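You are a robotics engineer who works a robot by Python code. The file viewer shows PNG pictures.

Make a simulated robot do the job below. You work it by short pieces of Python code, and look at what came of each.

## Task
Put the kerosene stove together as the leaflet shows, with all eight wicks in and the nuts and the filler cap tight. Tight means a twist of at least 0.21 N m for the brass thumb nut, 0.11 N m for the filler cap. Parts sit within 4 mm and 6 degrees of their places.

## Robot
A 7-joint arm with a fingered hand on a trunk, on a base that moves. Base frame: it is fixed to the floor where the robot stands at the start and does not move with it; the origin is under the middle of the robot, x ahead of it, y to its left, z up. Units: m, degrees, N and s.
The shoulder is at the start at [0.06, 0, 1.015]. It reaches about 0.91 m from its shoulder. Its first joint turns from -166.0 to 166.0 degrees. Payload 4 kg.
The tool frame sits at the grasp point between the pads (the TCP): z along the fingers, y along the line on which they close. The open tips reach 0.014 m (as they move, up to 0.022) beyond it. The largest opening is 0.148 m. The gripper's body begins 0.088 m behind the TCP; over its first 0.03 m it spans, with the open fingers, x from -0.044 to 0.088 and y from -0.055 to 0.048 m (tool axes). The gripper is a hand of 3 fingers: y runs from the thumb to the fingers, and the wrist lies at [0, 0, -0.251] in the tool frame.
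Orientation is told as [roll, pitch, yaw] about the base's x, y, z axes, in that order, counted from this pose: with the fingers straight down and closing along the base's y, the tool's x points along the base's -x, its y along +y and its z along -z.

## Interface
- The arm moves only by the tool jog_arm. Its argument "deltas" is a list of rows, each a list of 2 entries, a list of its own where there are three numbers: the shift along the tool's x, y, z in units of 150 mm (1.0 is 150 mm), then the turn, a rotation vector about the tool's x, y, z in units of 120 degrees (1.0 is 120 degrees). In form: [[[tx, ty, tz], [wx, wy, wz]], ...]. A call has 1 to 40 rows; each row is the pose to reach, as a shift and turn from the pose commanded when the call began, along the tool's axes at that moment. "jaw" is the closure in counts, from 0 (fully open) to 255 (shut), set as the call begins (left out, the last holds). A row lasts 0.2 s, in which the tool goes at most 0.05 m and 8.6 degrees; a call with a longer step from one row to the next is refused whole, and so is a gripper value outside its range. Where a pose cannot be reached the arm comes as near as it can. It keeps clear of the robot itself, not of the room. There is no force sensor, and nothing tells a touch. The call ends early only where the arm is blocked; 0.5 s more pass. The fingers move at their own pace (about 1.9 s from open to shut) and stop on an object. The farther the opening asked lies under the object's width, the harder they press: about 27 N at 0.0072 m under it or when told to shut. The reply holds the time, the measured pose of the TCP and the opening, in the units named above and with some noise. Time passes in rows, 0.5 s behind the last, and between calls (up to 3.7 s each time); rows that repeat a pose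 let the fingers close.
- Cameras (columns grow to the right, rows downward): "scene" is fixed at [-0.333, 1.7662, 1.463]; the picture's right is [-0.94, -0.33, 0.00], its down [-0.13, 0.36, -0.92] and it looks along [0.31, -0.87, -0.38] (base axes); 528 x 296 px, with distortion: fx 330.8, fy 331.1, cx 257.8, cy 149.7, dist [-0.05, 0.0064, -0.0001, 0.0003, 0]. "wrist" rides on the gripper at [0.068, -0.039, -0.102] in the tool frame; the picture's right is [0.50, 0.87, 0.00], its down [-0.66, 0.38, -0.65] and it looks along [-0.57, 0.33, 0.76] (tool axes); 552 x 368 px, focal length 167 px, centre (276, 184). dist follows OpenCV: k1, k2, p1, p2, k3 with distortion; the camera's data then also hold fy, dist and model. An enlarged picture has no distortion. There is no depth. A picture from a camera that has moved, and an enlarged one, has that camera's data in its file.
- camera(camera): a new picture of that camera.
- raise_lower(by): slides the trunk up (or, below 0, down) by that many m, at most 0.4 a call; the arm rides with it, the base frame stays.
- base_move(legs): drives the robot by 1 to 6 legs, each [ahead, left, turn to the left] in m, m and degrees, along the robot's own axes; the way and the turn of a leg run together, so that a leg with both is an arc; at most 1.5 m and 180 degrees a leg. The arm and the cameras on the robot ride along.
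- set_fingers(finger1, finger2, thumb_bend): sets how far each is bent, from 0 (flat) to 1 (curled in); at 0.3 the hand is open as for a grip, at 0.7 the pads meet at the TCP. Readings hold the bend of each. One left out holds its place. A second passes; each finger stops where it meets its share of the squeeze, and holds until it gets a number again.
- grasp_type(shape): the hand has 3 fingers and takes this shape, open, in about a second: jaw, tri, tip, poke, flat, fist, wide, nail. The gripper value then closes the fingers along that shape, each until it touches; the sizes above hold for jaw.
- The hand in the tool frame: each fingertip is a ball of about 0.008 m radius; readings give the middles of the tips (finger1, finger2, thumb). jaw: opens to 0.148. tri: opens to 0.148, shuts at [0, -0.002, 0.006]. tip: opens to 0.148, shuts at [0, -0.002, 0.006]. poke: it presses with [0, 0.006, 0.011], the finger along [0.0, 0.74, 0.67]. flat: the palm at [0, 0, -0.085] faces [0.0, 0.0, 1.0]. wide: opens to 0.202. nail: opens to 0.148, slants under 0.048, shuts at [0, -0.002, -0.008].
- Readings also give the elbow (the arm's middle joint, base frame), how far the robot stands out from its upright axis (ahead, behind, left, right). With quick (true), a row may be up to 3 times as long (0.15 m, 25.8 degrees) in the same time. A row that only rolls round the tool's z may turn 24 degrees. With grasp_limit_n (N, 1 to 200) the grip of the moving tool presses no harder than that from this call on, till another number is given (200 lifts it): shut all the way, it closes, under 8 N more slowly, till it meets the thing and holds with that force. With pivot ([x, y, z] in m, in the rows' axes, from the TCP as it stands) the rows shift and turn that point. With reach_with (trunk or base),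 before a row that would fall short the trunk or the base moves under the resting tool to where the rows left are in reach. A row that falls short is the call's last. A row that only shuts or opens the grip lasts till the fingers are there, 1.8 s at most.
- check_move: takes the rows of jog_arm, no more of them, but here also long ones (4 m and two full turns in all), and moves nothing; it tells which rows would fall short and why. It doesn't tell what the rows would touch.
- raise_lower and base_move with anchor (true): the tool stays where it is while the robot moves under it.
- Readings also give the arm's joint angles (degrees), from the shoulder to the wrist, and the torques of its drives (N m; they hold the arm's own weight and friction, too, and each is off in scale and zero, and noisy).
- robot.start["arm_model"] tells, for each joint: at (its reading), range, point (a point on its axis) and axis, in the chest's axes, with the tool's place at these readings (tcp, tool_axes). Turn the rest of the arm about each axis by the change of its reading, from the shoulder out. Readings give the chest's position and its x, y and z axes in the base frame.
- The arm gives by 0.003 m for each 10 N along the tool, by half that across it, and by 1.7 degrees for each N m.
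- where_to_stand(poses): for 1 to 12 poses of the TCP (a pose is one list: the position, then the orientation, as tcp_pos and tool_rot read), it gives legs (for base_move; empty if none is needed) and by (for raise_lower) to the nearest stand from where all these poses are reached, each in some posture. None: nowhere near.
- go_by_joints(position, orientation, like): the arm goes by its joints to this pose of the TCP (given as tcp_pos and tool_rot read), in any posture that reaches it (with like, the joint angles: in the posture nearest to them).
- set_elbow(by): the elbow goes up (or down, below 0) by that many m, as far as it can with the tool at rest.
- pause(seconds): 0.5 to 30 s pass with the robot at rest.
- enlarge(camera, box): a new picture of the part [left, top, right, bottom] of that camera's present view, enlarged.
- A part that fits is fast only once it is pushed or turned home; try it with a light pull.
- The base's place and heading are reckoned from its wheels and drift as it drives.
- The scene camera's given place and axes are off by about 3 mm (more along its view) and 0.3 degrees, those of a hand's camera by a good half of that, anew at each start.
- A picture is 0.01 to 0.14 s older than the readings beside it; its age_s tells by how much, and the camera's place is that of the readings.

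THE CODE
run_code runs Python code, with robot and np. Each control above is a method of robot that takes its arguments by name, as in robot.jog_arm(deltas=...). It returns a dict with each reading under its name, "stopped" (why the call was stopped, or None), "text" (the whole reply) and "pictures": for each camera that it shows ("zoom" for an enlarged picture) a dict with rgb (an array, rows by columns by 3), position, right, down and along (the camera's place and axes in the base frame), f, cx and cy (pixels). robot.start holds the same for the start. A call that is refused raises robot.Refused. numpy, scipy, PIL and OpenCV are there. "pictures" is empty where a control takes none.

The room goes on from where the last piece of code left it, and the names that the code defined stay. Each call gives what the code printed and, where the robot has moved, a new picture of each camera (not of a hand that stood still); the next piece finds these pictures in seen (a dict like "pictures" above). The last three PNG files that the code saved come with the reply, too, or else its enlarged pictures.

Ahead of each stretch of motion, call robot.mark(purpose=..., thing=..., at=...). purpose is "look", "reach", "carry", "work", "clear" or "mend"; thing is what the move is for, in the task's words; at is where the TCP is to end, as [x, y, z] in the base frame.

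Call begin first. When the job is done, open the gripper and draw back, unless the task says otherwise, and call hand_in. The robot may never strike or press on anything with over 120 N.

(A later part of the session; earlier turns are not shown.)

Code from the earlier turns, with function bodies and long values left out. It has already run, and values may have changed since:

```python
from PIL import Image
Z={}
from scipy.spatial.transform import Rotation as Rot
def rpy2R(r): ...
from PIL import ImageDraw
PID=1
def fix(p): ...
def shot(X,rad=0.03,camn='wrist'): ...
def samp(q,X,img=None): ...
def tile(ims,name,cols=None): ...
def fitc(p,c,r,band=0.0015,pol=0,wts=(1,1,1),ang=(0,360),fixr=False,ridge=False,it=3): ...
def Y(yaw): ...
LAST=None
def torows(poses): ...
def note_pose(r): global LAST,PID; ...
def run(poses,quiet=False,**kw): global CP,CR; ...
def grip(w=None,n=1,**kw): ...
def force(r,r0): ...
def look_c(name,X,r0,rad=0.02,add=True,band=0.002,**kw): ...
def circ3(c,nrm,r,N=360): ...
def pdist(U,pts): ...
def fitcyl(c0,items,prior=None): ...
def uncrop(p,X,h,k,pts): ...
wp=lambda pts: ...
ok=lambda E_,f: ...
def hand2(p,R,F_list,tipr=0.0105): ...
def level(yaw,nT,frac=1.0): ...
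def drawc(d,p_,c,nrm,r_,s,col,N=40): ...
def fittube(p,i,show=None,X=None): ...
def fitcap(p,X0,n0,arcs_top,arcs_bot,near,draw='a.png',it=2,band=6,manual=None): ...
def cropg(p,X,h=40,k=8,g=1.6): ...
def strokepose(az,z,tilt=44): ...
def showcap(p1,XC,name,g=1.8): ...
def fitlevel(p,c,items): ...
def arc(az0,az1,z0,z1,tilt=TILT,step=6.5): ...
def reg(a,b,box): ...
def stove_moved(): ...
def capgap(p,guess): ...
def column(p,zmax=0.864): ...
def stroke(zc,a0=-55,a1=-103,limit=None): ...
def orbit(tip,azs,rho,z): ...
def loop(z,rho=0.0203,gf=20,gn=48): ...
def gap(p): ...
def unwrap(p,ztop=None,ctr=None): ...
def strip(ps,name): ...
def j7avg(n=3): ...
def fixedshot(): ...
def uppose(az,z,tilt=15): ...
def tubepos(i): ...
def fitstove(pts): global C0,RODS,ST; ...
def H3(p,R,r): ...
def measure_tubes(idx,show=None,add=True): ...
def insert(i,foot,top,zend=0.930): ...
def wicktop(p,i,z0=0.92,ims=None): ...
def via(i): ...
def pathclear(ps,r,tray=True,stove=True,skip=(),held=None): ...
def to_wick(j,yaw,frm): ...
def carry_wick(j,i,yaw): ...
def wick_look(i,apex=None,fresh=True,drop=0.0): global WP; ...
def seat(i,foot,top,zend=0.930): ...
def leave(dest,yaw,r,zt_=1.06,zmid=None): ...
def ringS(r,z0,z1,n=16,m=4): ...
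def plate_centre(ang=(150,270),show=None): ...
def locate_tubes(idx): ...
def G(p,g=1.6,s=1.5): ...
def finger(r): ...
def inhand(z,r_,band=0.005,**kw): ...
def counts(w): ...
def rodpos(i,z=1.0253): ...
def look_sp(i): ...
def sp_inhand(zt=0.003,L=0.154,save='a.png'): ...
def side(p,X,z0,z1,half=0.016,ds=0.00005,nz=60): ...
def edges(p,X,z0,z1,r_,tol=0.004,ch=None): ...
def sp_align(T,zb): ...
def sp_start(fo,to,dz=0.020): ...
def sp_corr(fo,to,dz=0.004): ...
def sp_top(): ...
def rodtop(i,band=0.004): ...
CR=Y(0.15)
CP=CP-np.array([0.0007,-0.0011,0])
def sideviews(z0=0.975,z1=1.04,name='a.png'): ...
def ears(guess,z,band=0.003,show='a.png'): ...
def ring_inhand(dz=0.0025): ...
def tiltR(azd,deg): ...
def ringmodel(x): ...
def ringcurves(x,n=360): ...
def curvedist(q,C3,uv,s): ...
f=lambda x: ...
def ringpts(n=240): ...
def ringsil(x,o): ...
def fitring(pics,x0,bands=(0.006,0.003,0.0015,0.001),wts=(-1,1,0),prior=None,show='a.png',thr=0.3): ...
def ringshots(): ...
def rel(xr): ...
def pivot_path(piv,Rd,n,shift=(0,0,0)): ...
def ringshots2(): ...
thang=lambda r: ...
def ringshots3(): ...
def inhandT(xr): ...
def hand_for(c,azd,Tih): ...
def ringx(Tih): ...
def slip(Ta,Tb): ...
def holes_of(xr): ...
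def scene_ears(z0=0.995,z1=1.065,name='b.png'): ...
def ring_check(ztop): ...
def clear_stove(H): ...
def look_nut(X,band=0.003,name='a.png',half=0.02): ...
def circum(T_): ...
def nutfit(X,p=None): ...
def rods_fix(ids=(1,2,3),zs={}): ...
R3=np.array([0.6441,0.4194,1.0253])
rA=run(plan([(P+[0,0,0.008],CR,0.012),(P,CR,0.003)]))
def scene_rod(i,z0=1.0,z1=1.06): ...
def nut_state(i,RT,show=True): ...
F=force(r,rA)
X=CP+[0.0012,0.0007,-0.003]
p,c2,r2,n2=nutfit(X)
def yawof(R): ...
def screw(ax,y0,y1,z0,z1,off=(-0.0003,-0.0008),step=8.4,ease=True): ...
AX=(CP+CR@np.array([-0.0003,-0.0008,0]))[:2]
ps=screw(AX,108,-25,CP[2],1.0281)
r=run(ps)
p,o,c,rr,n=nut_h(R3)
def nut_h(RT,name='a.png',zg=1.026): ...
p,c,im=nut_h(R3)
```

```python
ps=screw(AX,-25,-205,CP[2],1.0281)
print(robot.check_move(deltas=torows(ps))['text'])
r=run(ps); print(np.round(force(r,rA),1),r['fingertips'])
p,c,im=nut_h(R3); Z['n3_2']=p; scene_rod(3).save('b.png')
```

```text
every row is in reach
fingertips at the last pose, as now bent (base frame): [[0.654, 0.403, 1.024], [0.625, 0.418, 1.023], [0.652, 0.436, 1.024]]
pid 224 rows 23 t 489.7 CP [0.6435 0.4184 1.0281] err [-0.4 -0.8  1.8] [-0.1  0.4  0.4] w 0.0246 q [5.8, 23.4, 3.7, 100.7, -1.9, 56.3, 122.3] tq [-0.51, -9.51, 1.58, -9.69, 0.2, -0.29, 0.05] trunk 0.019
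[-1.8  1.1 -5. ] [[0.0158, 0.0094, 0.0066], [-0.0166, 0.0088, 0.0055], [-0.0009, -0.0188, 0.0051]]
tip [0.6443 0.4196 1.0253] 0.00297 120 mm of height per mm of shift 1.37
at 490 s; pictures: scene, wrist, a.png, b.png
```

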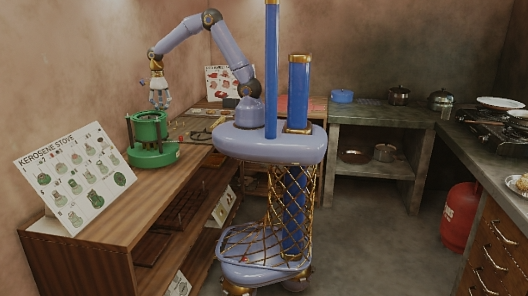

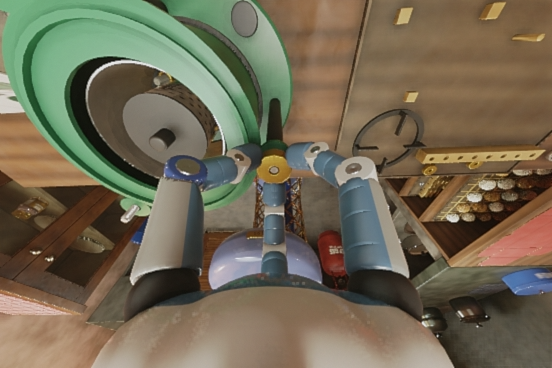

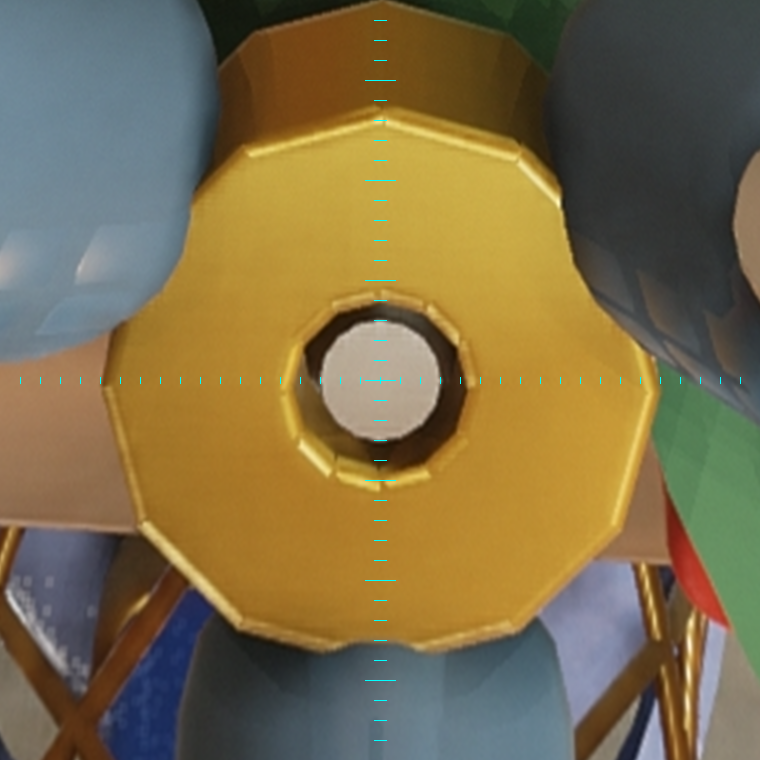

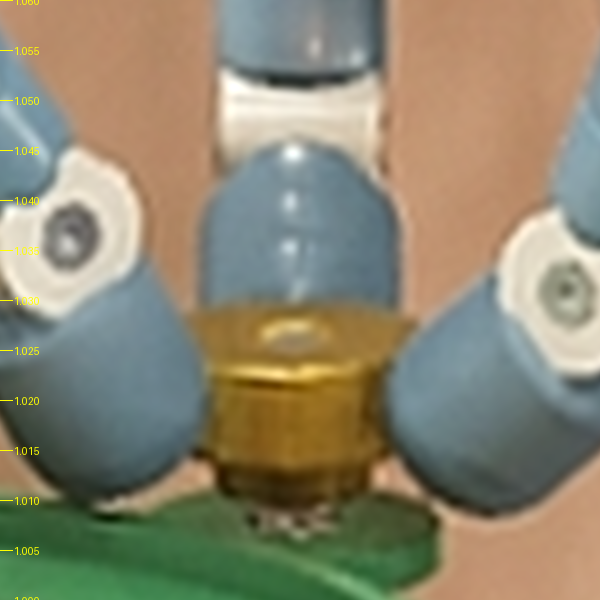

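```python
YAW=-205.0
def roll(y1,step=12,pre=(),post=(),quiet=False,**kw):
    """pure roll to yaw y1 (unwrapped); pre/post: positions for rows before/after the roll"""
    global CP,CR,YAW
    if 'w' in kw: kw['jaw']=counts(kw.pop('w'))
    rows=[]; P=CP.copy()
    def row(p,y): return [list(map(float,CR.T@(np.array(p)-CP)/0.15)),[0.0,0.0,float(-(y-YAW)/120)]]
    for p in pre: P=np.array(p); rows.append(row(P,YAW))
    d=y1-YAW
    if abs(d)>1e-6:
        n=int(np.ceil(abs(d)/step))+1; k=np.arange(n)+0.5; sp=np.minimum(1,np.minimum(k,n-k)); s=np.cumsum(sp)/sp.sum()
        for t in s: rows.append(row(P,YAW+d*t))
    for p in post: P=np.array(p); rows.append(row(P,y1))
    r=robot.jog_arm(deltas=rows,**kw); CP,CR,YAW=P.copy(),Y(y1),y1; note_pose(r)
    err=np.array(r['tcp_pos'])-CP; er=np.degrees(Rot.from_matrix(rpy2R(r['tool_rot'])@CR.T).as_rotvec())
    if not quiet: print('pid',PID,'rows',len(rows),'t',r['clock'],'yaw',y1,'err',np.round(err*1000,1),np.round(er,1),'w',r['width'],'q',r['joint angles'],'tq',r['joint torques'],r["joints allow a turn about the tool's z of"])
    if r['stopped'] or np.linalg.norm(err)>0.005 or np.linalg.norm(er)>4: print('!!',r['text']); raise RuntimeError('off')
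    return r
print(np.round(Y(-205)@Rot.from_rotvec([0,0,np.radians(30)]).as_matrix()-Y(-235),6).max(), LAST["joints allow a turn about the tool's z of"])
r=run(screw(AX,-205,-240,CP[2],CP[2])); YAW=-240.0
A3=np.array([0.6435,0.4191,1.0303])
up=A3+[0,0,0.002]
r=roll(110,22,pre=[CP.copy(),up],post=[A3],w=0.035)
p,c,im=nut_h(R3); scene_rod(3).save('b.png')
```

```text
0.0 [100.0, -340.0]
pid 225 rows 6 t 491.2 CP [0.643  0.4186 1.0281] err [0.4 0.2 0.7] [0.1 0.1 0.4] w 0.0248 q [1.7, 23.1, -1.5, 101.2, 0.9, 55.8, 155.1] tq [-0.03, -9.27, 0.68, -8.06, 0.15, -0.11, 0.08] trunk 0.019
pid 226 rows 20 t 496.4 yaw 110 err [0.5 1.  0.7] [-0.3 -0.   0.1] w 0.035 q [51.3, 43.9, 71.5, 100.8, -44.9, 69.6, -158.1] tq [0.02, -9.22, 5.44, -5.9, 0.21, 0.01, 0.08] [360.0, -30.0]
tip [0.6431 0.4184 1.0253] 0.00302 120 mm of height per mm of shift 1.39
at 496 s; pictures: scene, wrist, a.png, b.png
```

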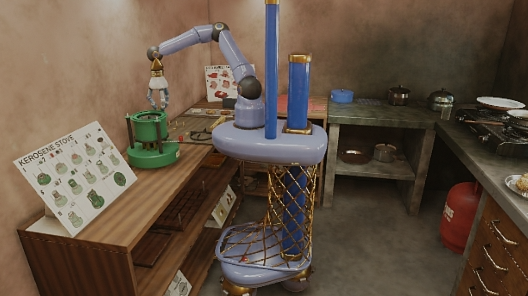

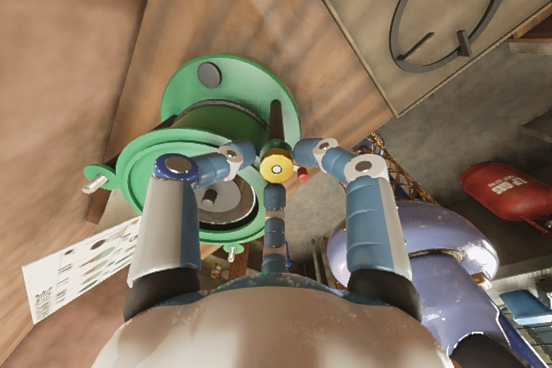

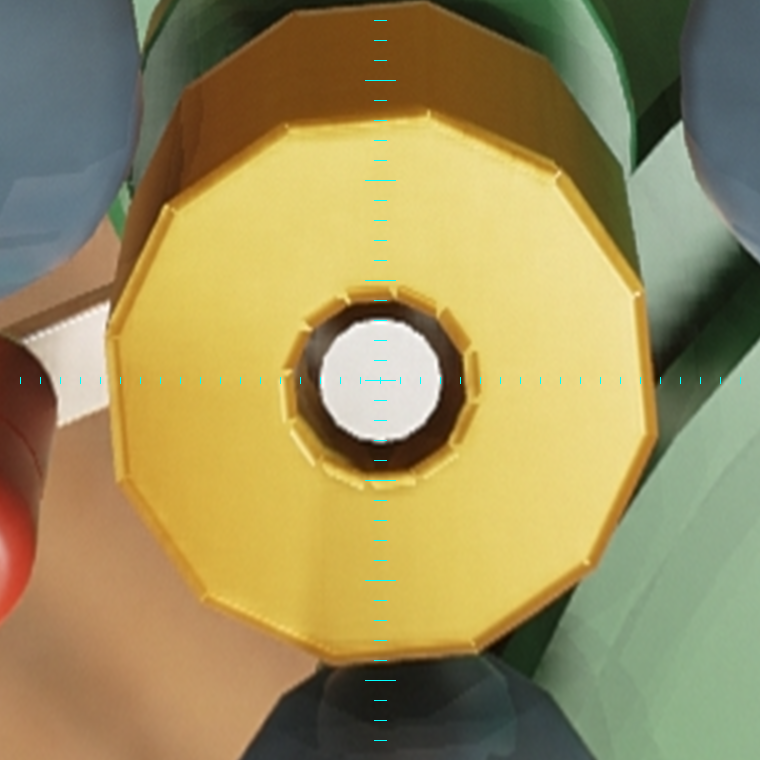

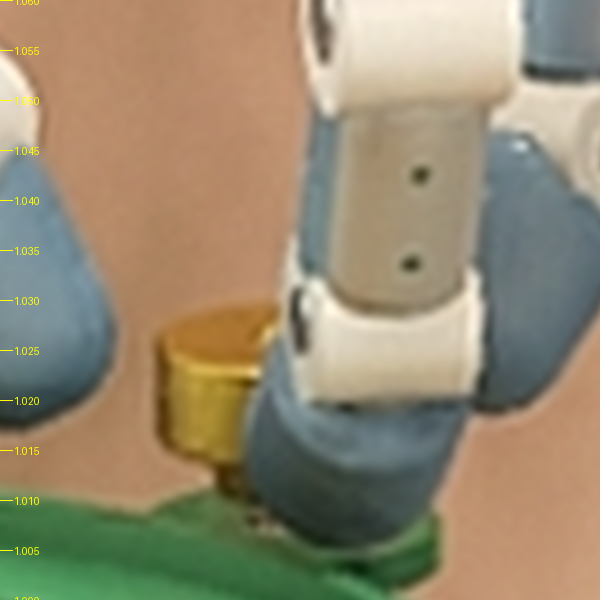

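```python
A3=np.array([0.6433,0.4189,1.0300])
rg=run([(A3,CR)],w=0.021,grasp_limit_n=8); print(rg['fingertips'])
r=roll(-242,12); print(r['fingertips'])
p,c,im=nut_h(R3); scene_rod(3).save('b.png')
```

```text
pid 227 rows 1 t 497.4 CP [0.6433 0.4189 1.03  ] err [ 0.9  0.4 -1. ] [-0.3 -0.1 -0.2] w 0.0257 q [51.4, 43.9, 71.4, 100.9, -44.9, 69.5, -158.0] tq [-0.1, -9.07, 6.0, -7.36, 0.12, -0.05, 0.07] trunk 0.019
[[0.0163, 0.0104, 0.0052], [-0.0158, 0.0092, 0.0044], [0.0001, -0.0188, 0.0046]]
pid 228 rows 31 t 504.0 yaw -242 err [ 0.9  0.1 -1. ] [ 0.   0.1 -0.4] w 0.0256 q [-0.7, 23.3, -4.4, 100.8, 2.2, 56.2, 156.6] tq [0.09, -10.15, 0.97, -9.14, 0.16, 0.11, 0.05] [20.0, -360.0]
[[0.0163, 0.0104, 0.0052], [-0.0158, 0.0092, 0.0044], [0.0001, -0.0188, 0.0046]]
tip [0.643  0.4189 1.0253] 0.00303 120 mm of height per mm of shift 1.38
at 504 s; pictures: scene, wrist, a.png, b.png
```

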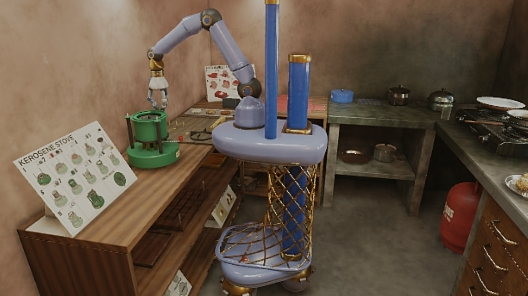

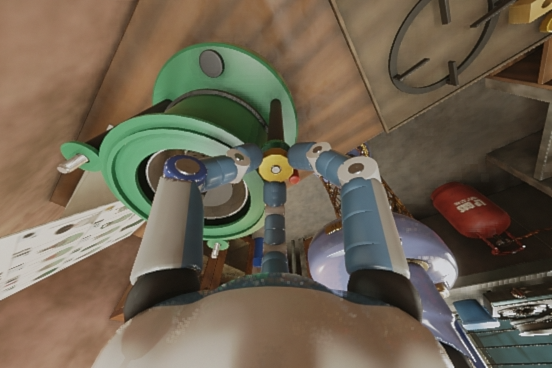

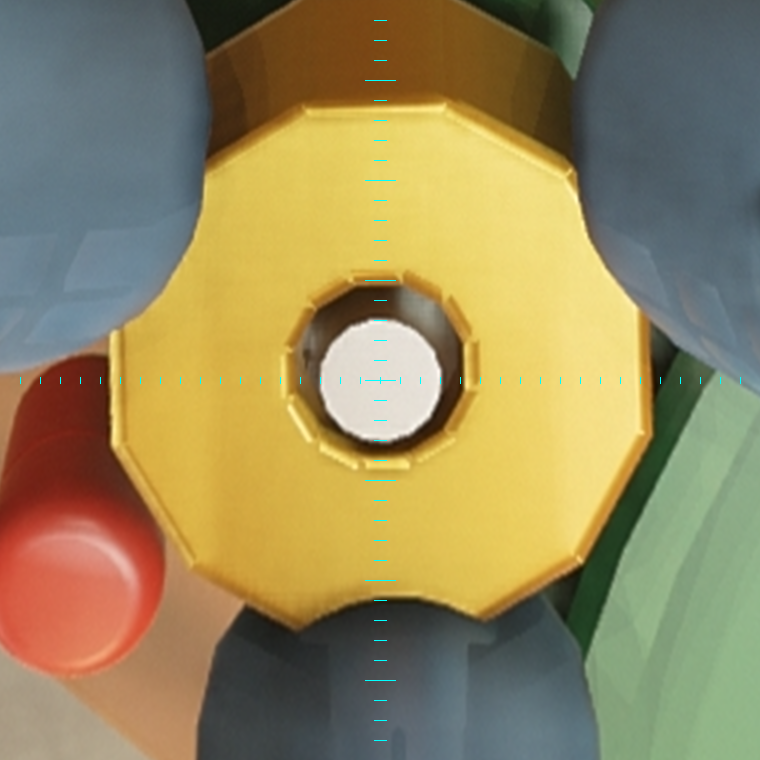

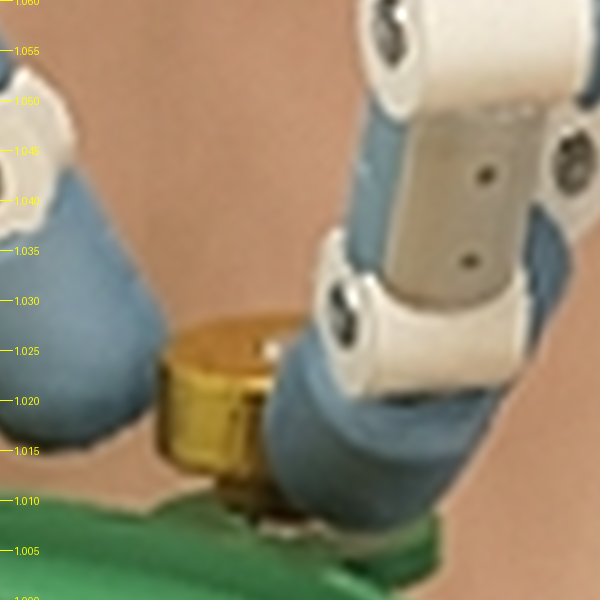

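```python
A3=np.array([0.6433,0.4189,1.0304])
r=roll(118,22,pre=[CP.copy(),A3+[0,0,0.0015]],post=[A3],w=0.035)
rg=grip(0.021); 
r=roll(-242,12); print(r['fingertips'])
p,c,im=nut_h(R3); scene_rod(3).save('b.png')
```

```text
pid 229 rows 21 t 509.7 yaw 118 err [-0.7  0.   0.8] [-0.4  0.3  0.1] w 0.0345 q [51.8, 44.5, 72.4, 100.7, -45.5, 70.4, -165.9] tq [-0.54, -8.53, 5.59, -5.88, 0.11, 0.04, 0.09] [360.0, -20.0]
pid 230 rows 1 t 510.6 CP [0.6433 0.4189 1.0304] err [ 0.  -0.3  0.2] [-0.4  0.3 -0. ] w 0.0261 q [51.8, 44.6, 72.3, 100.8, -45.5, 70.3, -165.8] tq [-0.31, -8.93, 5.67, -6.58, 0.05, 0.07, 0.06] trunk 0.019
pid 231 rows 31 t 517.2 yaw -242 err [ 0.4 -1.1  1. ] [-0.1 -0.   0. ] w 0.0252 q [0.1, 23.1, -3.2, 100.8, 1.3, 56.1, 157.0] tq [-0.26, -10.79, 0.6, -9.49, 0.15, -0.1, 0.09] [20.0, -360.0]
[[0.0166, 0.0095, 0.0049], [-0.016, 0.01, 0.0058], [-0.0008, -0.0192, 0.0048]]
tip [0.6426 0.4193 1.0253] 0.00302 119 mm of height per mm of shift 1.37
at 517 s; pictures: scene, wrist, a.png, b.png
```

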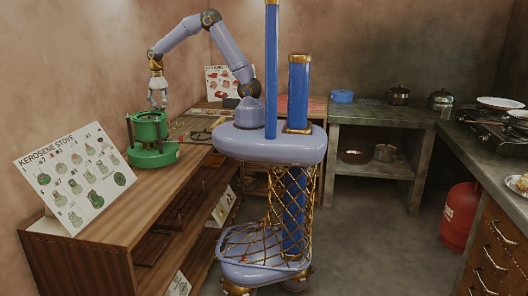

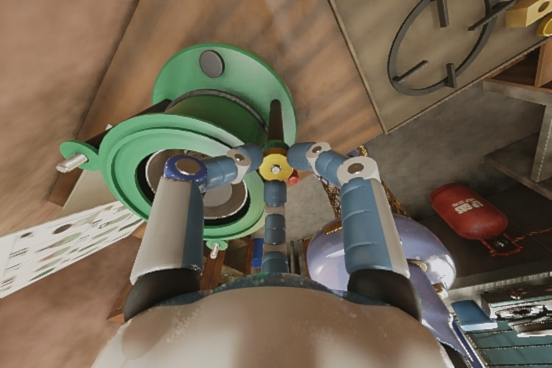

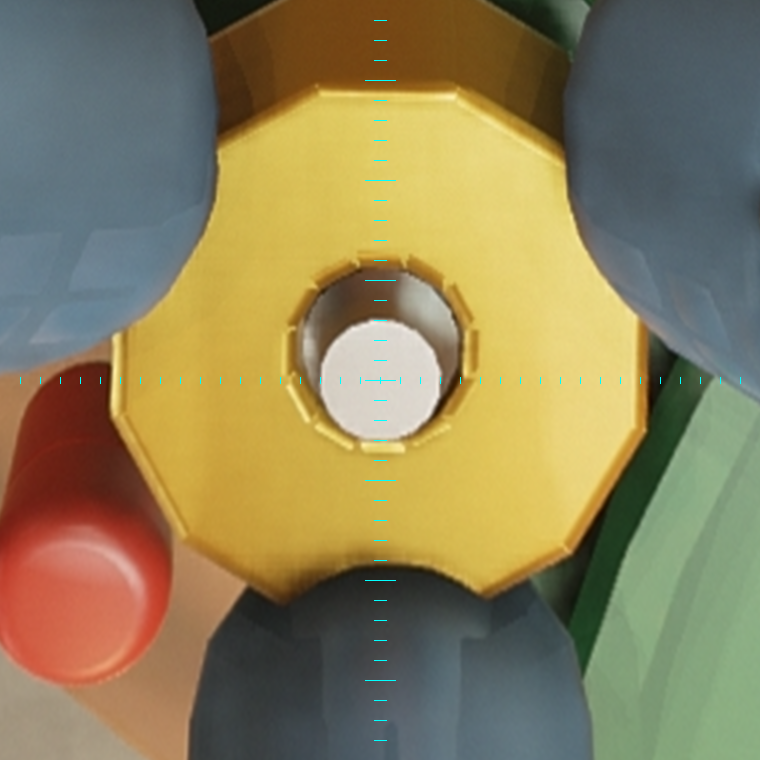

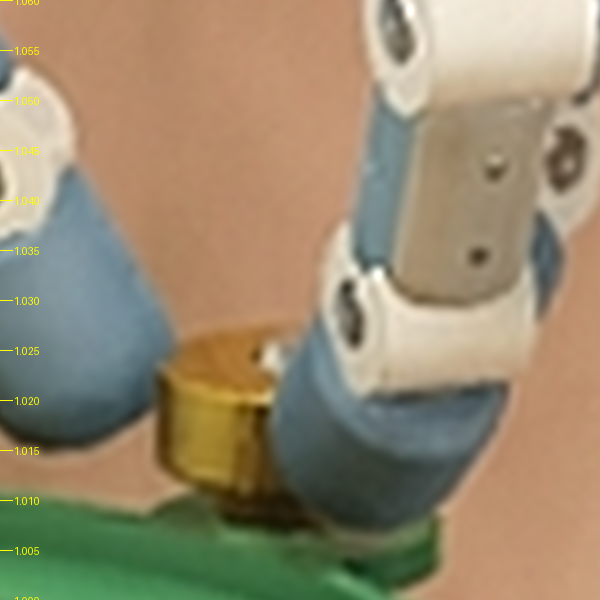

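```python
A3=np.array([0.6432,0.4191,1.0302])
r=roll(118,22,pre=[CP.copy(),A3+[0,0,0.0015]],post=[A3],w=0.035)
rg=grip(0.021); 
r=roll(-122,12); print(r['fingertips'])
p,c,im=nut_h(R3); scene_rod(3).save('b.png')
```

```text
pid 232 rows 21 t 522.5 yaw 118 err [1.3 1.6 1.6] [-0.4  0.1  0.1] w 0.0341 q [51.6, 44.1, 71.9, 100.7, -45.1, 70.0, -166.2] tq [-0.25, -9.07, 5.36, -5.93, 0.22, 0.04, 0.06] [360.0, -20.0]
pid 233 rows 1 t 523.6 CP [0.6432 0.4191 1.0302] err [1.2 1.6 1.1] [-0.4 -0.  -0.2] w 0.0251 q [51.6, 44.1, 71.8, 100.8, -45.1, 69.9, -165.9] tq [0.13, -9.34, 5.7, -6.36, 0.13, 0.1, 0.08] trunk 0.019
pid 234 rows 21 t 528.2 yaw -122 err [-0.3  0.   0.6] [ 0.1  0.1 -0.1] w 0.0243 q [17.3, 23.9, 18.4, 100.9, -8.7, 56.7, 45.5] tq [-0.35, -10.0, 1.53, -7.8, 0.18, 0.02, 0.09] [140.0, -260.0]
[[0.0161, 0.0103, 0.0071], [-0.0166, 0.0093, 0.0063], [-0.0003, -0.0187, 0.0046]]
tip [0.6429 0.4186 1.0253] 0.00297 99 mm of height per mm of shift 1.37
at 528 s; pictures: scene, wrist, a.png, b.png
```

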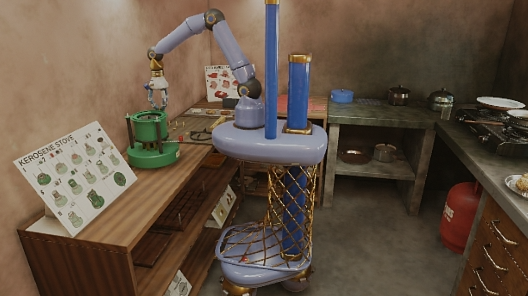

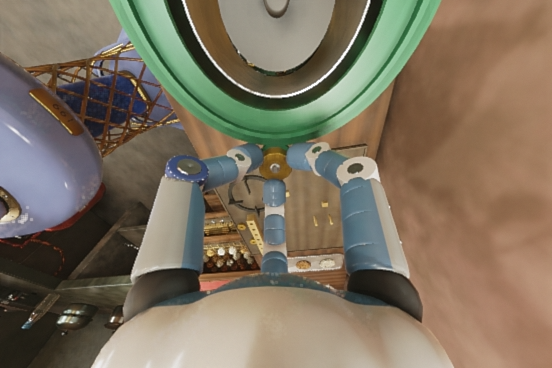

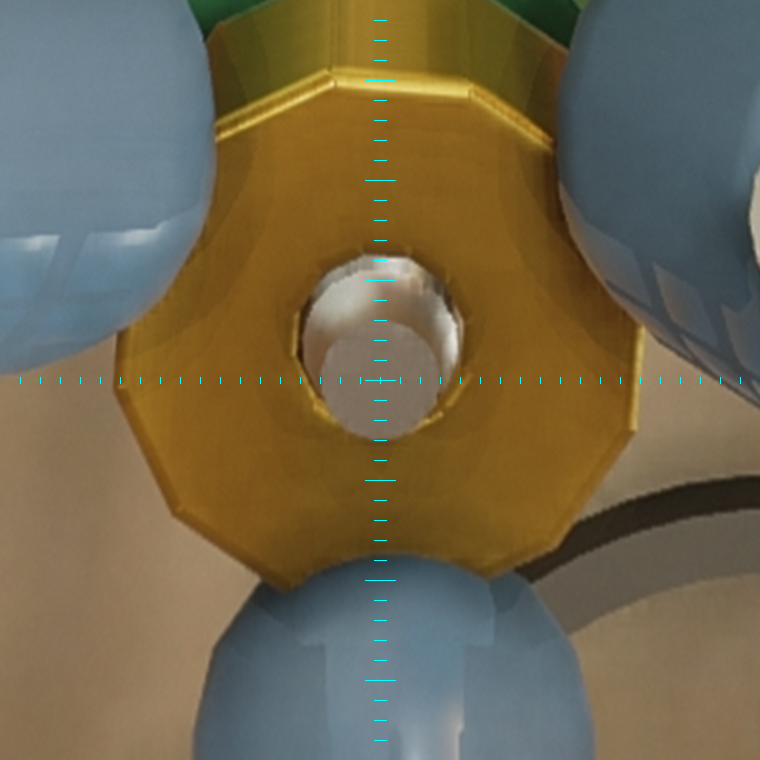

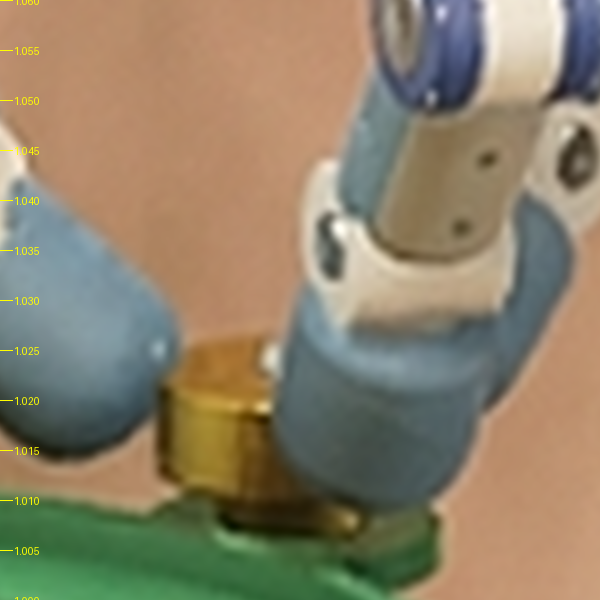

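```python
r=roll(-242,10); print(r['fingertips'])
p,c,im=nut_h(R3); scene_rod(3).save('b.png')
```

```text
pid 235 rows 13 t 531.1 yaw -242 err [ 0.9 -0.5  0.4] [-0.1  0.2 -0.2] w 0.0249 q [0.1, 23.3, -3.2, 100.6, 1.3, 56.3, 157.2] tq [-0.7, -9.16, 0.83, -7.47, 0.26, 0.02, 0.09] [20.0, -360.0]
[[0.017, 0.0097, 0.0051], [-0.0157, 0.009, 0.0043], [-0.0003, -0.0187, 0.0046]]
tip [0.6429 0.4195 1.0253] 0.003 119 mm of height per mm of shift 1.37
at 531 s; pictures: scene, wrist, a.png, b.png
```

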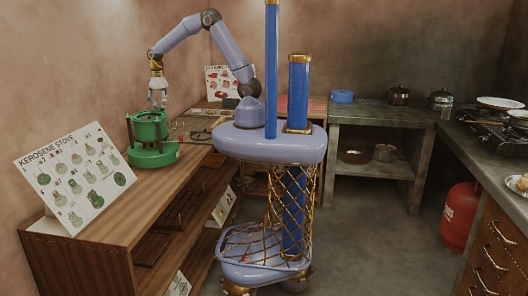

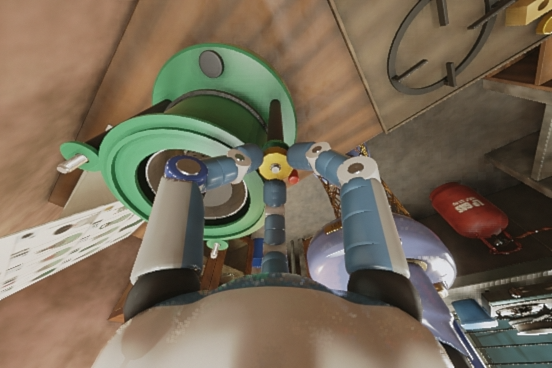

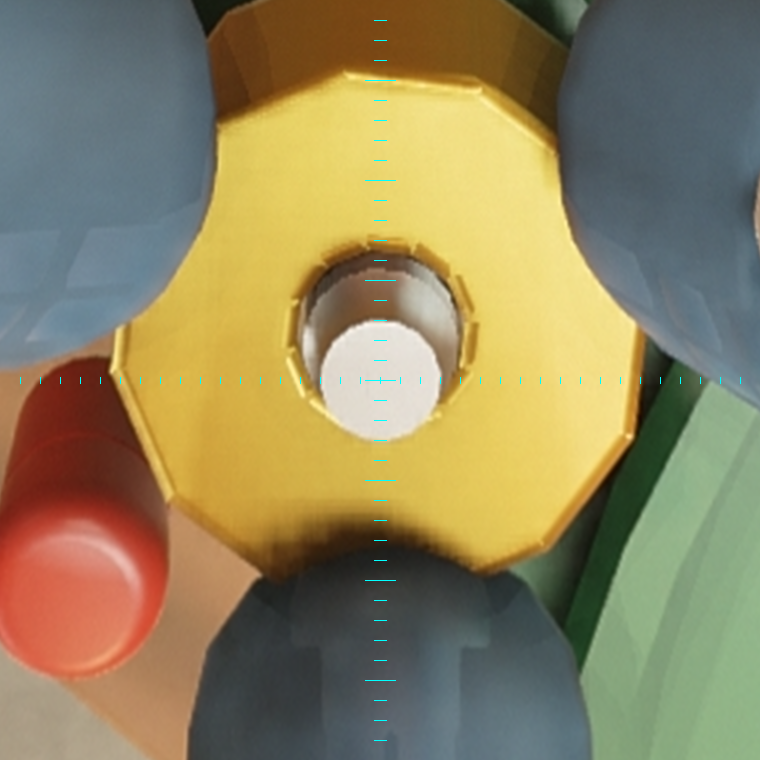

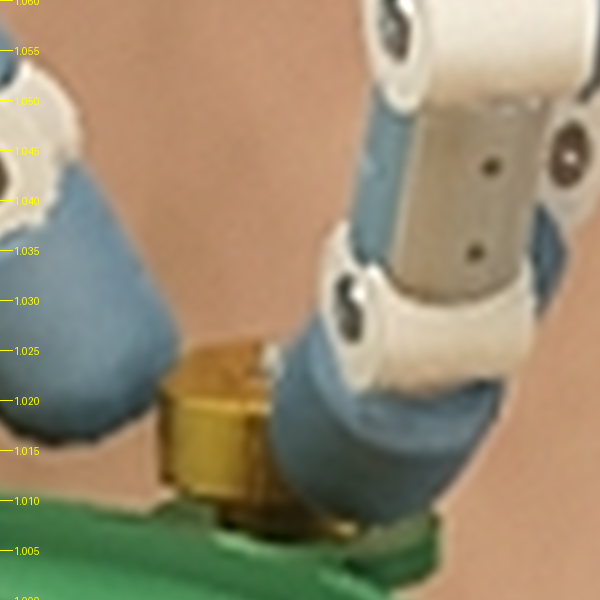

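```python
A3=np.array([0.6431,0.4192,1.0298])
r=roll(-122,22,pre=[CP.copy(),A3+[0,0,0.0015]],post=[A3],w=0.035)
p0,c,im0=nut_h(R3)
rg=grip(0.0205,grasp_limit_n=10); 
r=roll(-228,9); print(r['fingertips'])
p,c,im=nut_h(R3); scene_rod(3).save('b.png'); tile([im0,im],'a.png')
```

```text
pid 236 rows 10 t 533.9 yaw -122 err [ 0.6 -0.3  0.9] [-0.1 -0.   0.1] w 0.0358 q [18.6, 24.2, 20.2, 101.0, -9.9, 56.5, 46.2] tq [-0.53, -9.33, 1.79, -7.45, 0.21, 0.12, 0.09] [140.0, -260.0]
tip [0.6424 0.4191 1.0253] 0.00295 92 mm of height per mm of shift 1.37
pid 237 rows 1 t 535.2 CP [0.6431 0.4192 1.0298] err [ 1.1 -0.7  0.5] [-0.1 -0.  -0.2] w 0.0265 q [18.5, 24.2, 20.1, 100.9, -10.0, 56.5, 46.5] tq [-0.95, -9.3, 2.65, -7.16, 0.44, 0.28, 0.01] trunk 0.019
pid 238 rows 13 t 538.4 yaw -228 err [ 0.4 -1.5  3.8] [-0.3  0.  -0.1] w 0.0254 q [1.8, 22.9, -1.1, 100.6, 0.1, 56.6, 144.1] tq [-1.46, -7.32, 1.69, -5.6, 0.48, -0.34, 0.12] [30.0, -360.0]
[[0.015, 0.007, 0.0036], [-0.0127, 0.0067, 0.0025], [0.0005, -0.0151, 0.0029]]
tip [0.6462 0.4192 1.0253] 0.00289 119 mm of height per mm of shift 1.43
at 538 s; pictures: scene, wrist, b.png, a.png
```

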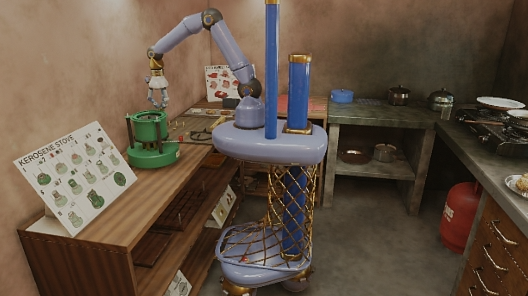

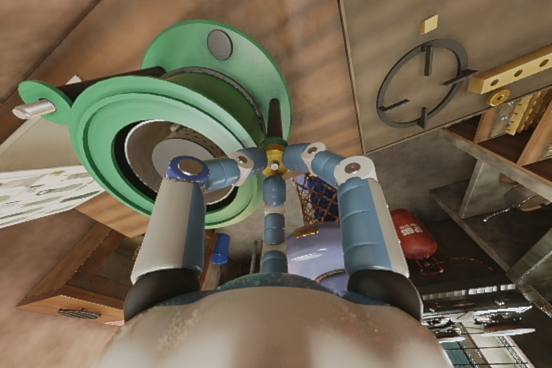

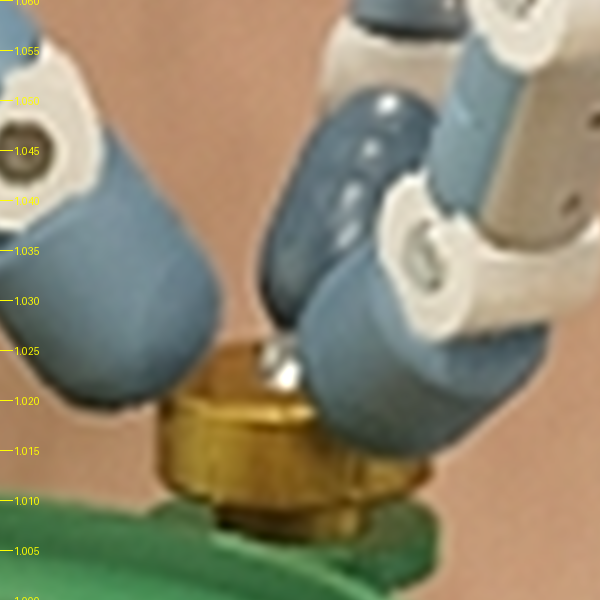

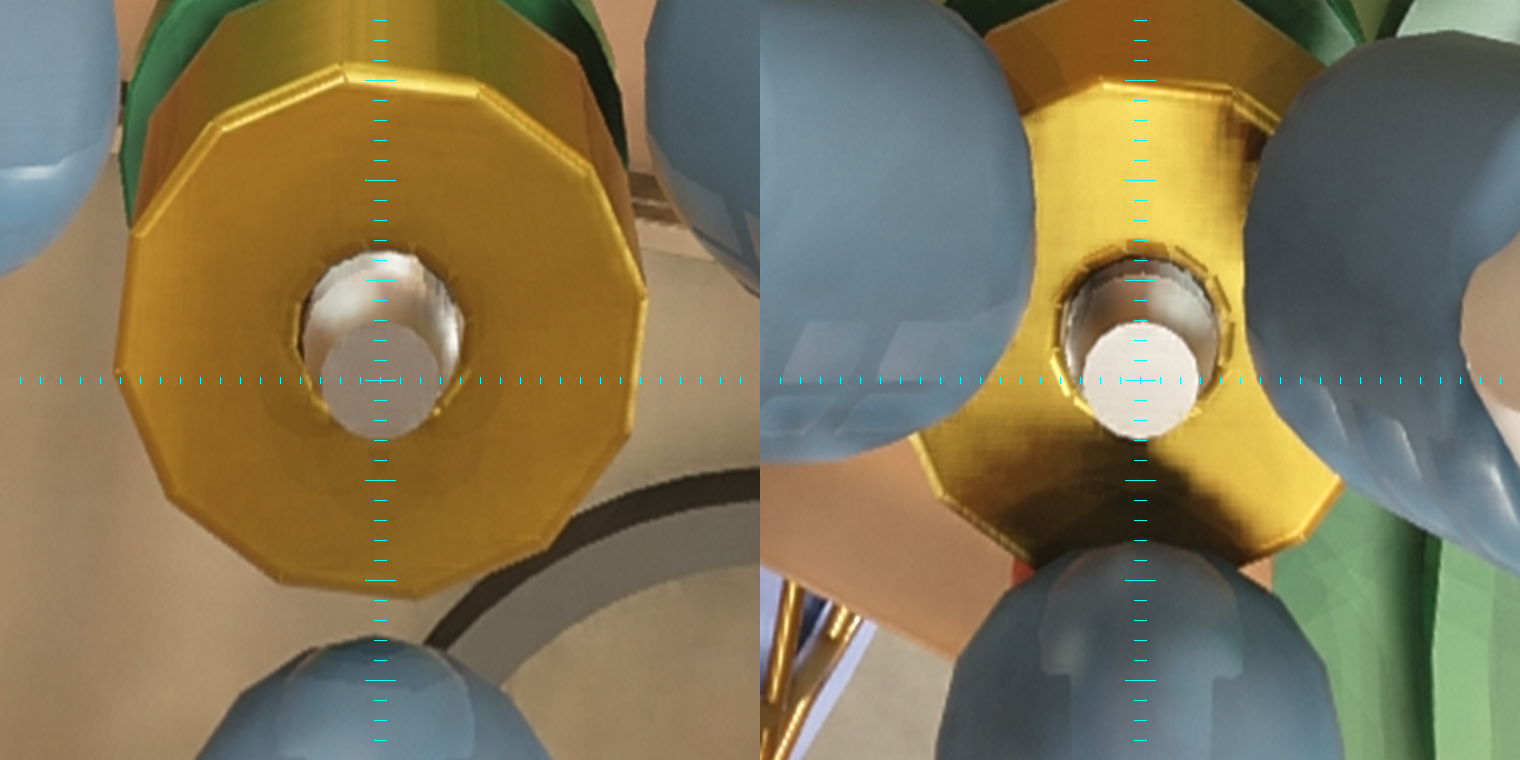

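```python
A3=np.array([0.6431,0.4192,1.0252])
rb=run([(CP,CR),(CP,CR),(A3+[0,0,0.003],Y(-231)),(A3,Y(-233))],w=0.0315); YAW=-233.0
p0,c,im0=nut_h(R3); s0=scene_rod(3)
rg=grip(jaw=255,grasp_limit_n=200); print(np.round(force(rg,rb),1),rg['fingertips'])
r=roll(-255,6); print(np.round(force(r,rb),1),r['fingertips'])
p,c,im=nut_h(R3); tile([s0,scene_rod(3)],'b.png'); tile([im0,im],'a.png')
```

```text
pid 239 rows 4 t 539.9 CP [0.6431 0.4192 1.0252] err [ 0.5 -0.3  0.4] [-0.2  0.1  0.1] w 0.0311 q [1.0, 23.6, -2.0, 101.1, 0.8, 55.5, 148.5] tq [-0.2, -9.73, 0.83, -7.44, 0.17, 0.04, 0.11] trunk 0.019
tip [0.643  0.4187 1.0253] 0.00299 119 mm of height per mm of shift 1.32
pid 240 rows 1 t 540.8 CP [0.6431 0.4192 1.0252] err [ 0.4 -0.5  0.1] [-0.2  0.1  0.1] w 0.0224 q [1.0, 23.5, -2.0, 101.2, 0.7, 55.4, 148.4] tq [0.51, -9.39, 0.76, -7.3, 0.12, 0.45, 0.02] trunk 0.019
[ 1.5  0.6 -0.7] [[0.0161, 0.0093, 0.0052], [-0.0144, 0.0088, 0.0061], [-0.0001, -0.0181, 0.0061]]
pid 241 rows 5 t 542.2 yaw -255 err [ 0.4 -0.4 -1.1] [-0.   0.1  0.3] w 0.022 q [-2.6, 23.6, -6.8, 101.3, 3.3, 55.3, 168.1] tq [1.24, -9.89, -0.6, -7.35, -0.14, 0.48, 0.25] [50.0, -360.0]
[ 1.6  2.2 -1.6] [[0.0176, 0.0067, 0.004], [-0.0137, 0.0113, 0.0051], [-0.0002, -0.0169, 0.0047]]
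tip [0.6425 0.4192 1.0253] 0.00302 120 mm of height per mm of shift 1.31
at 542 s; pictures: scene, wrist, b.png, a.png
```

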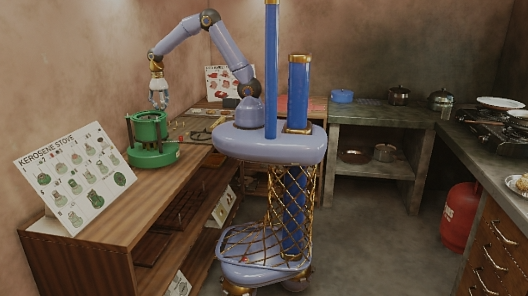

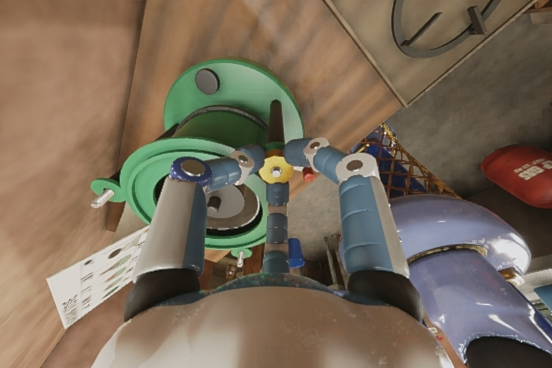

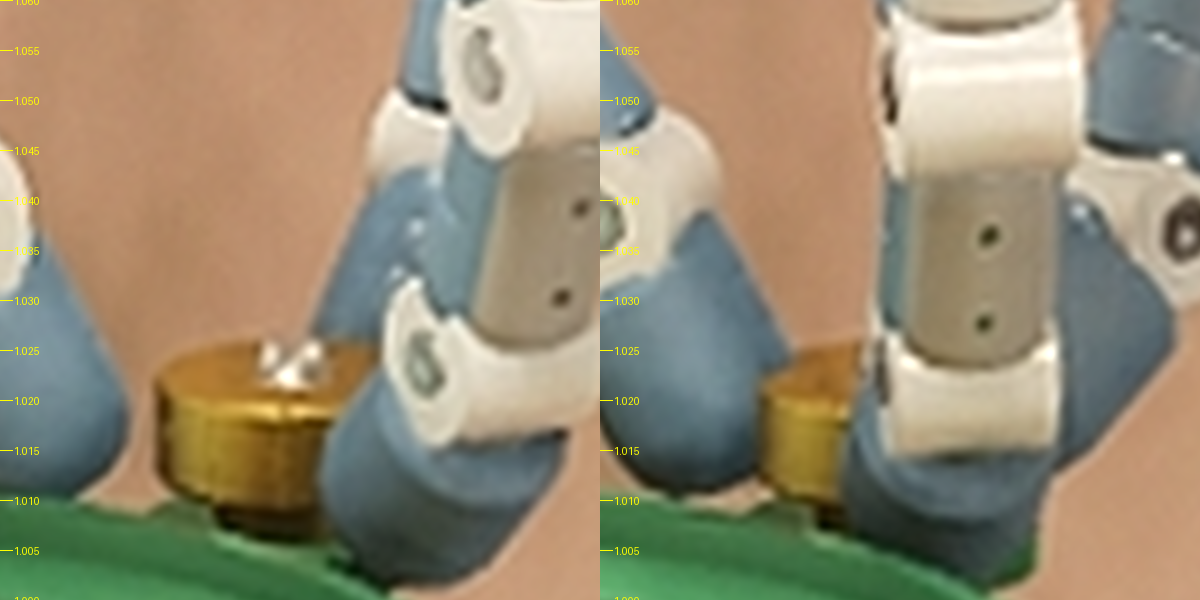

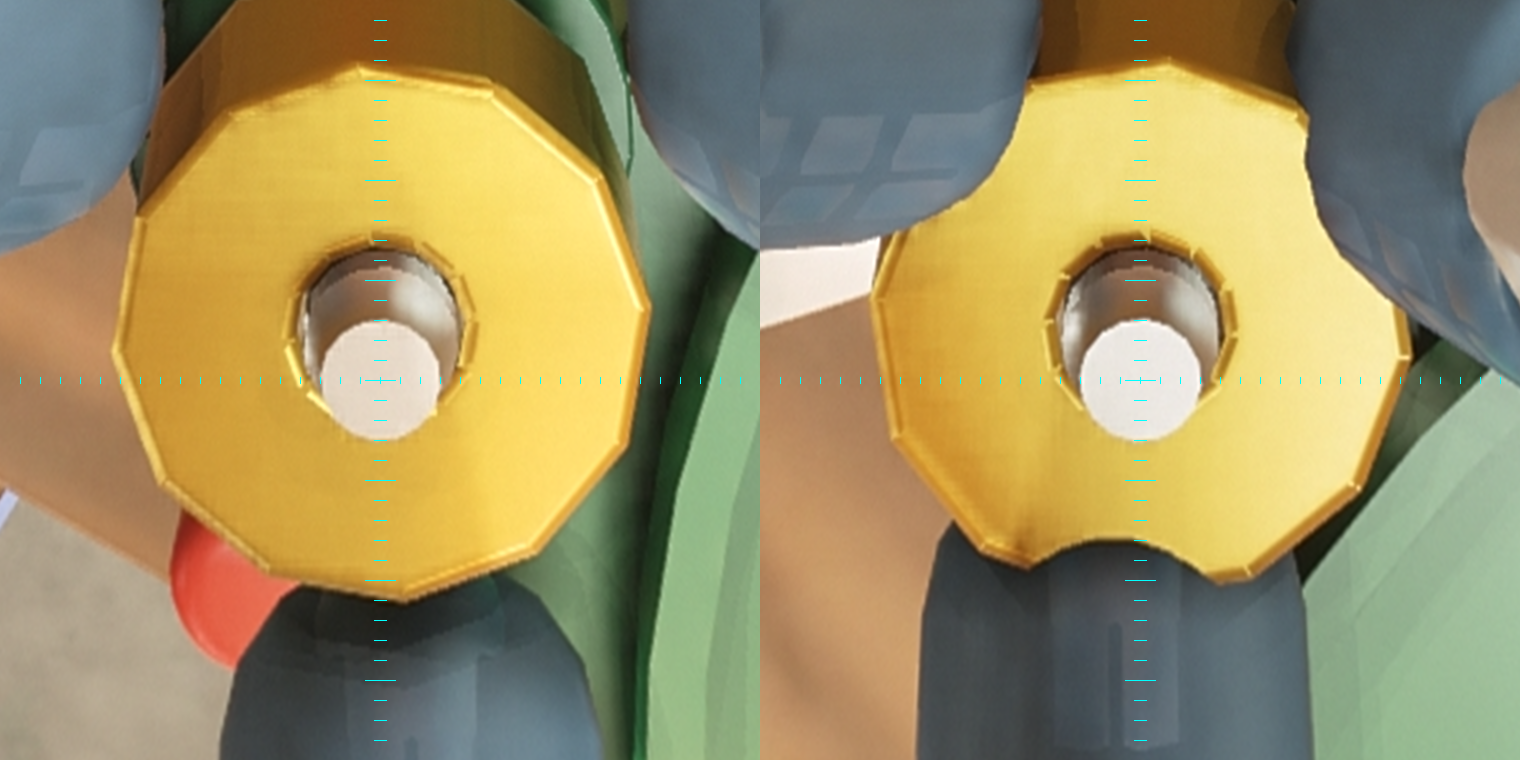

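```python
def tqs(n=6):
    v=[];t=[]
    for i in range(n):
        q=robot.camera(camera='scene'); v.append(q['joint torques']); t.append(q['clock'])
    v=np.array(v); print('j7',v[:,6],'t',t[0],t[-1]); return v.mean(0)
print(np.round(tqs(),3))
```

```text
Traceback (most recent call last):
  File "code207", line 6, in <module>
    print(np.round(tqs(),3))
                   ~~~^^
  File "code207", line 4, in tqs
    q=robot.camera(camera='scene'); v.append(q['joint torques']); t.append(q['clock'])
                                             ~^^^^^^^^^^^^^^^^^
KeyError: 'joint torques'
at 542 s; pictures: none, as the robot has not moved
```

```python
A3=np.array([0.6431,0.4192,1.0254])
rb=roll(-230,14,pre=[CP.copy(),A3],w=0.030)
p0,c,im0=nut_h(R3); s0=scene_rod(3)
rg=grip(jaw=255,grasp_limit_n=200); print(np.round(force(rg,rb),1),rg['fingertips'])
r=roll(-257,6); print(np.round(force(r,rb),1),r['fingertips'])
p,c,im=nut_h(R3); tile([s0,scene_rod(3)],'b.png'); tile([im0,im],'a.png')
print(j7avg(2))
```

```text
pid 242 rows 5 t 544.2 yaw -230 err [ 0.  -0.3  0.8] [-0.2 -0.1  0.1] w 0.0293 q [0.7, 23.4, -2.5, 101.2, 1.0, 55.5, 145.2] tq [0.21, -9.84, 0.91, -7.49, 0.19, 0.06, 0.04] [30.0, -360.0]
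tip [0.6435 0.4189 1.0253] 0.00298 120 mm of height per mm of shift 1.33
pid 243 rows 1 t 545.5 CP [0.6431 0.4192 1.0254] err [ 0.   0.5 -0.7] [-0.2 -0.1 -0. ] w 0.022 q [0.6, 23.5, -2.5, 101.2, 1.1, 55.4, 145.4] tq [1.4, -9.86, -0.05, -8.22, -0.18, 0.28, 0.11] trunk 0.019
[ 0.6  2.1 -2. ] [[0.0165, 0.0085, 0.0053], [-0.0156, 0.0086, 0.0059], [-0.0008, -0.0177, 0.0054]]
pid 244 rows 6 t 547.3 yaw -257 err [ 2.  -0.5  0.6] [-0.3  0.3  0.4] w 0.0216 q [-3.9, 23.9, -8.3, 100.9, 3.9, 55.7, 169.7] tq [-0.15, -9.62, -0.22, -7.26, 0.07, 0.6, 0.27] [50.0, -360.0]
[ 2.1  0.8 -1.3] [[0.0184, 0.004, 0.0046], [-0.0126, 0.0136, 0.0055], [-0.0008, -0.0177, 0.0054]]
tip [0.6421 0.4196 1.0253] 0.00302 120 mm of height per mm of shift 1.31
j7 [0.27 0.24 0.26]
[-0.49   -9.77    0.8067 -7.1267  0.3533  0.66    0.2567]
at 548 s; pictures: scene, wrist, b.png, a.png
```

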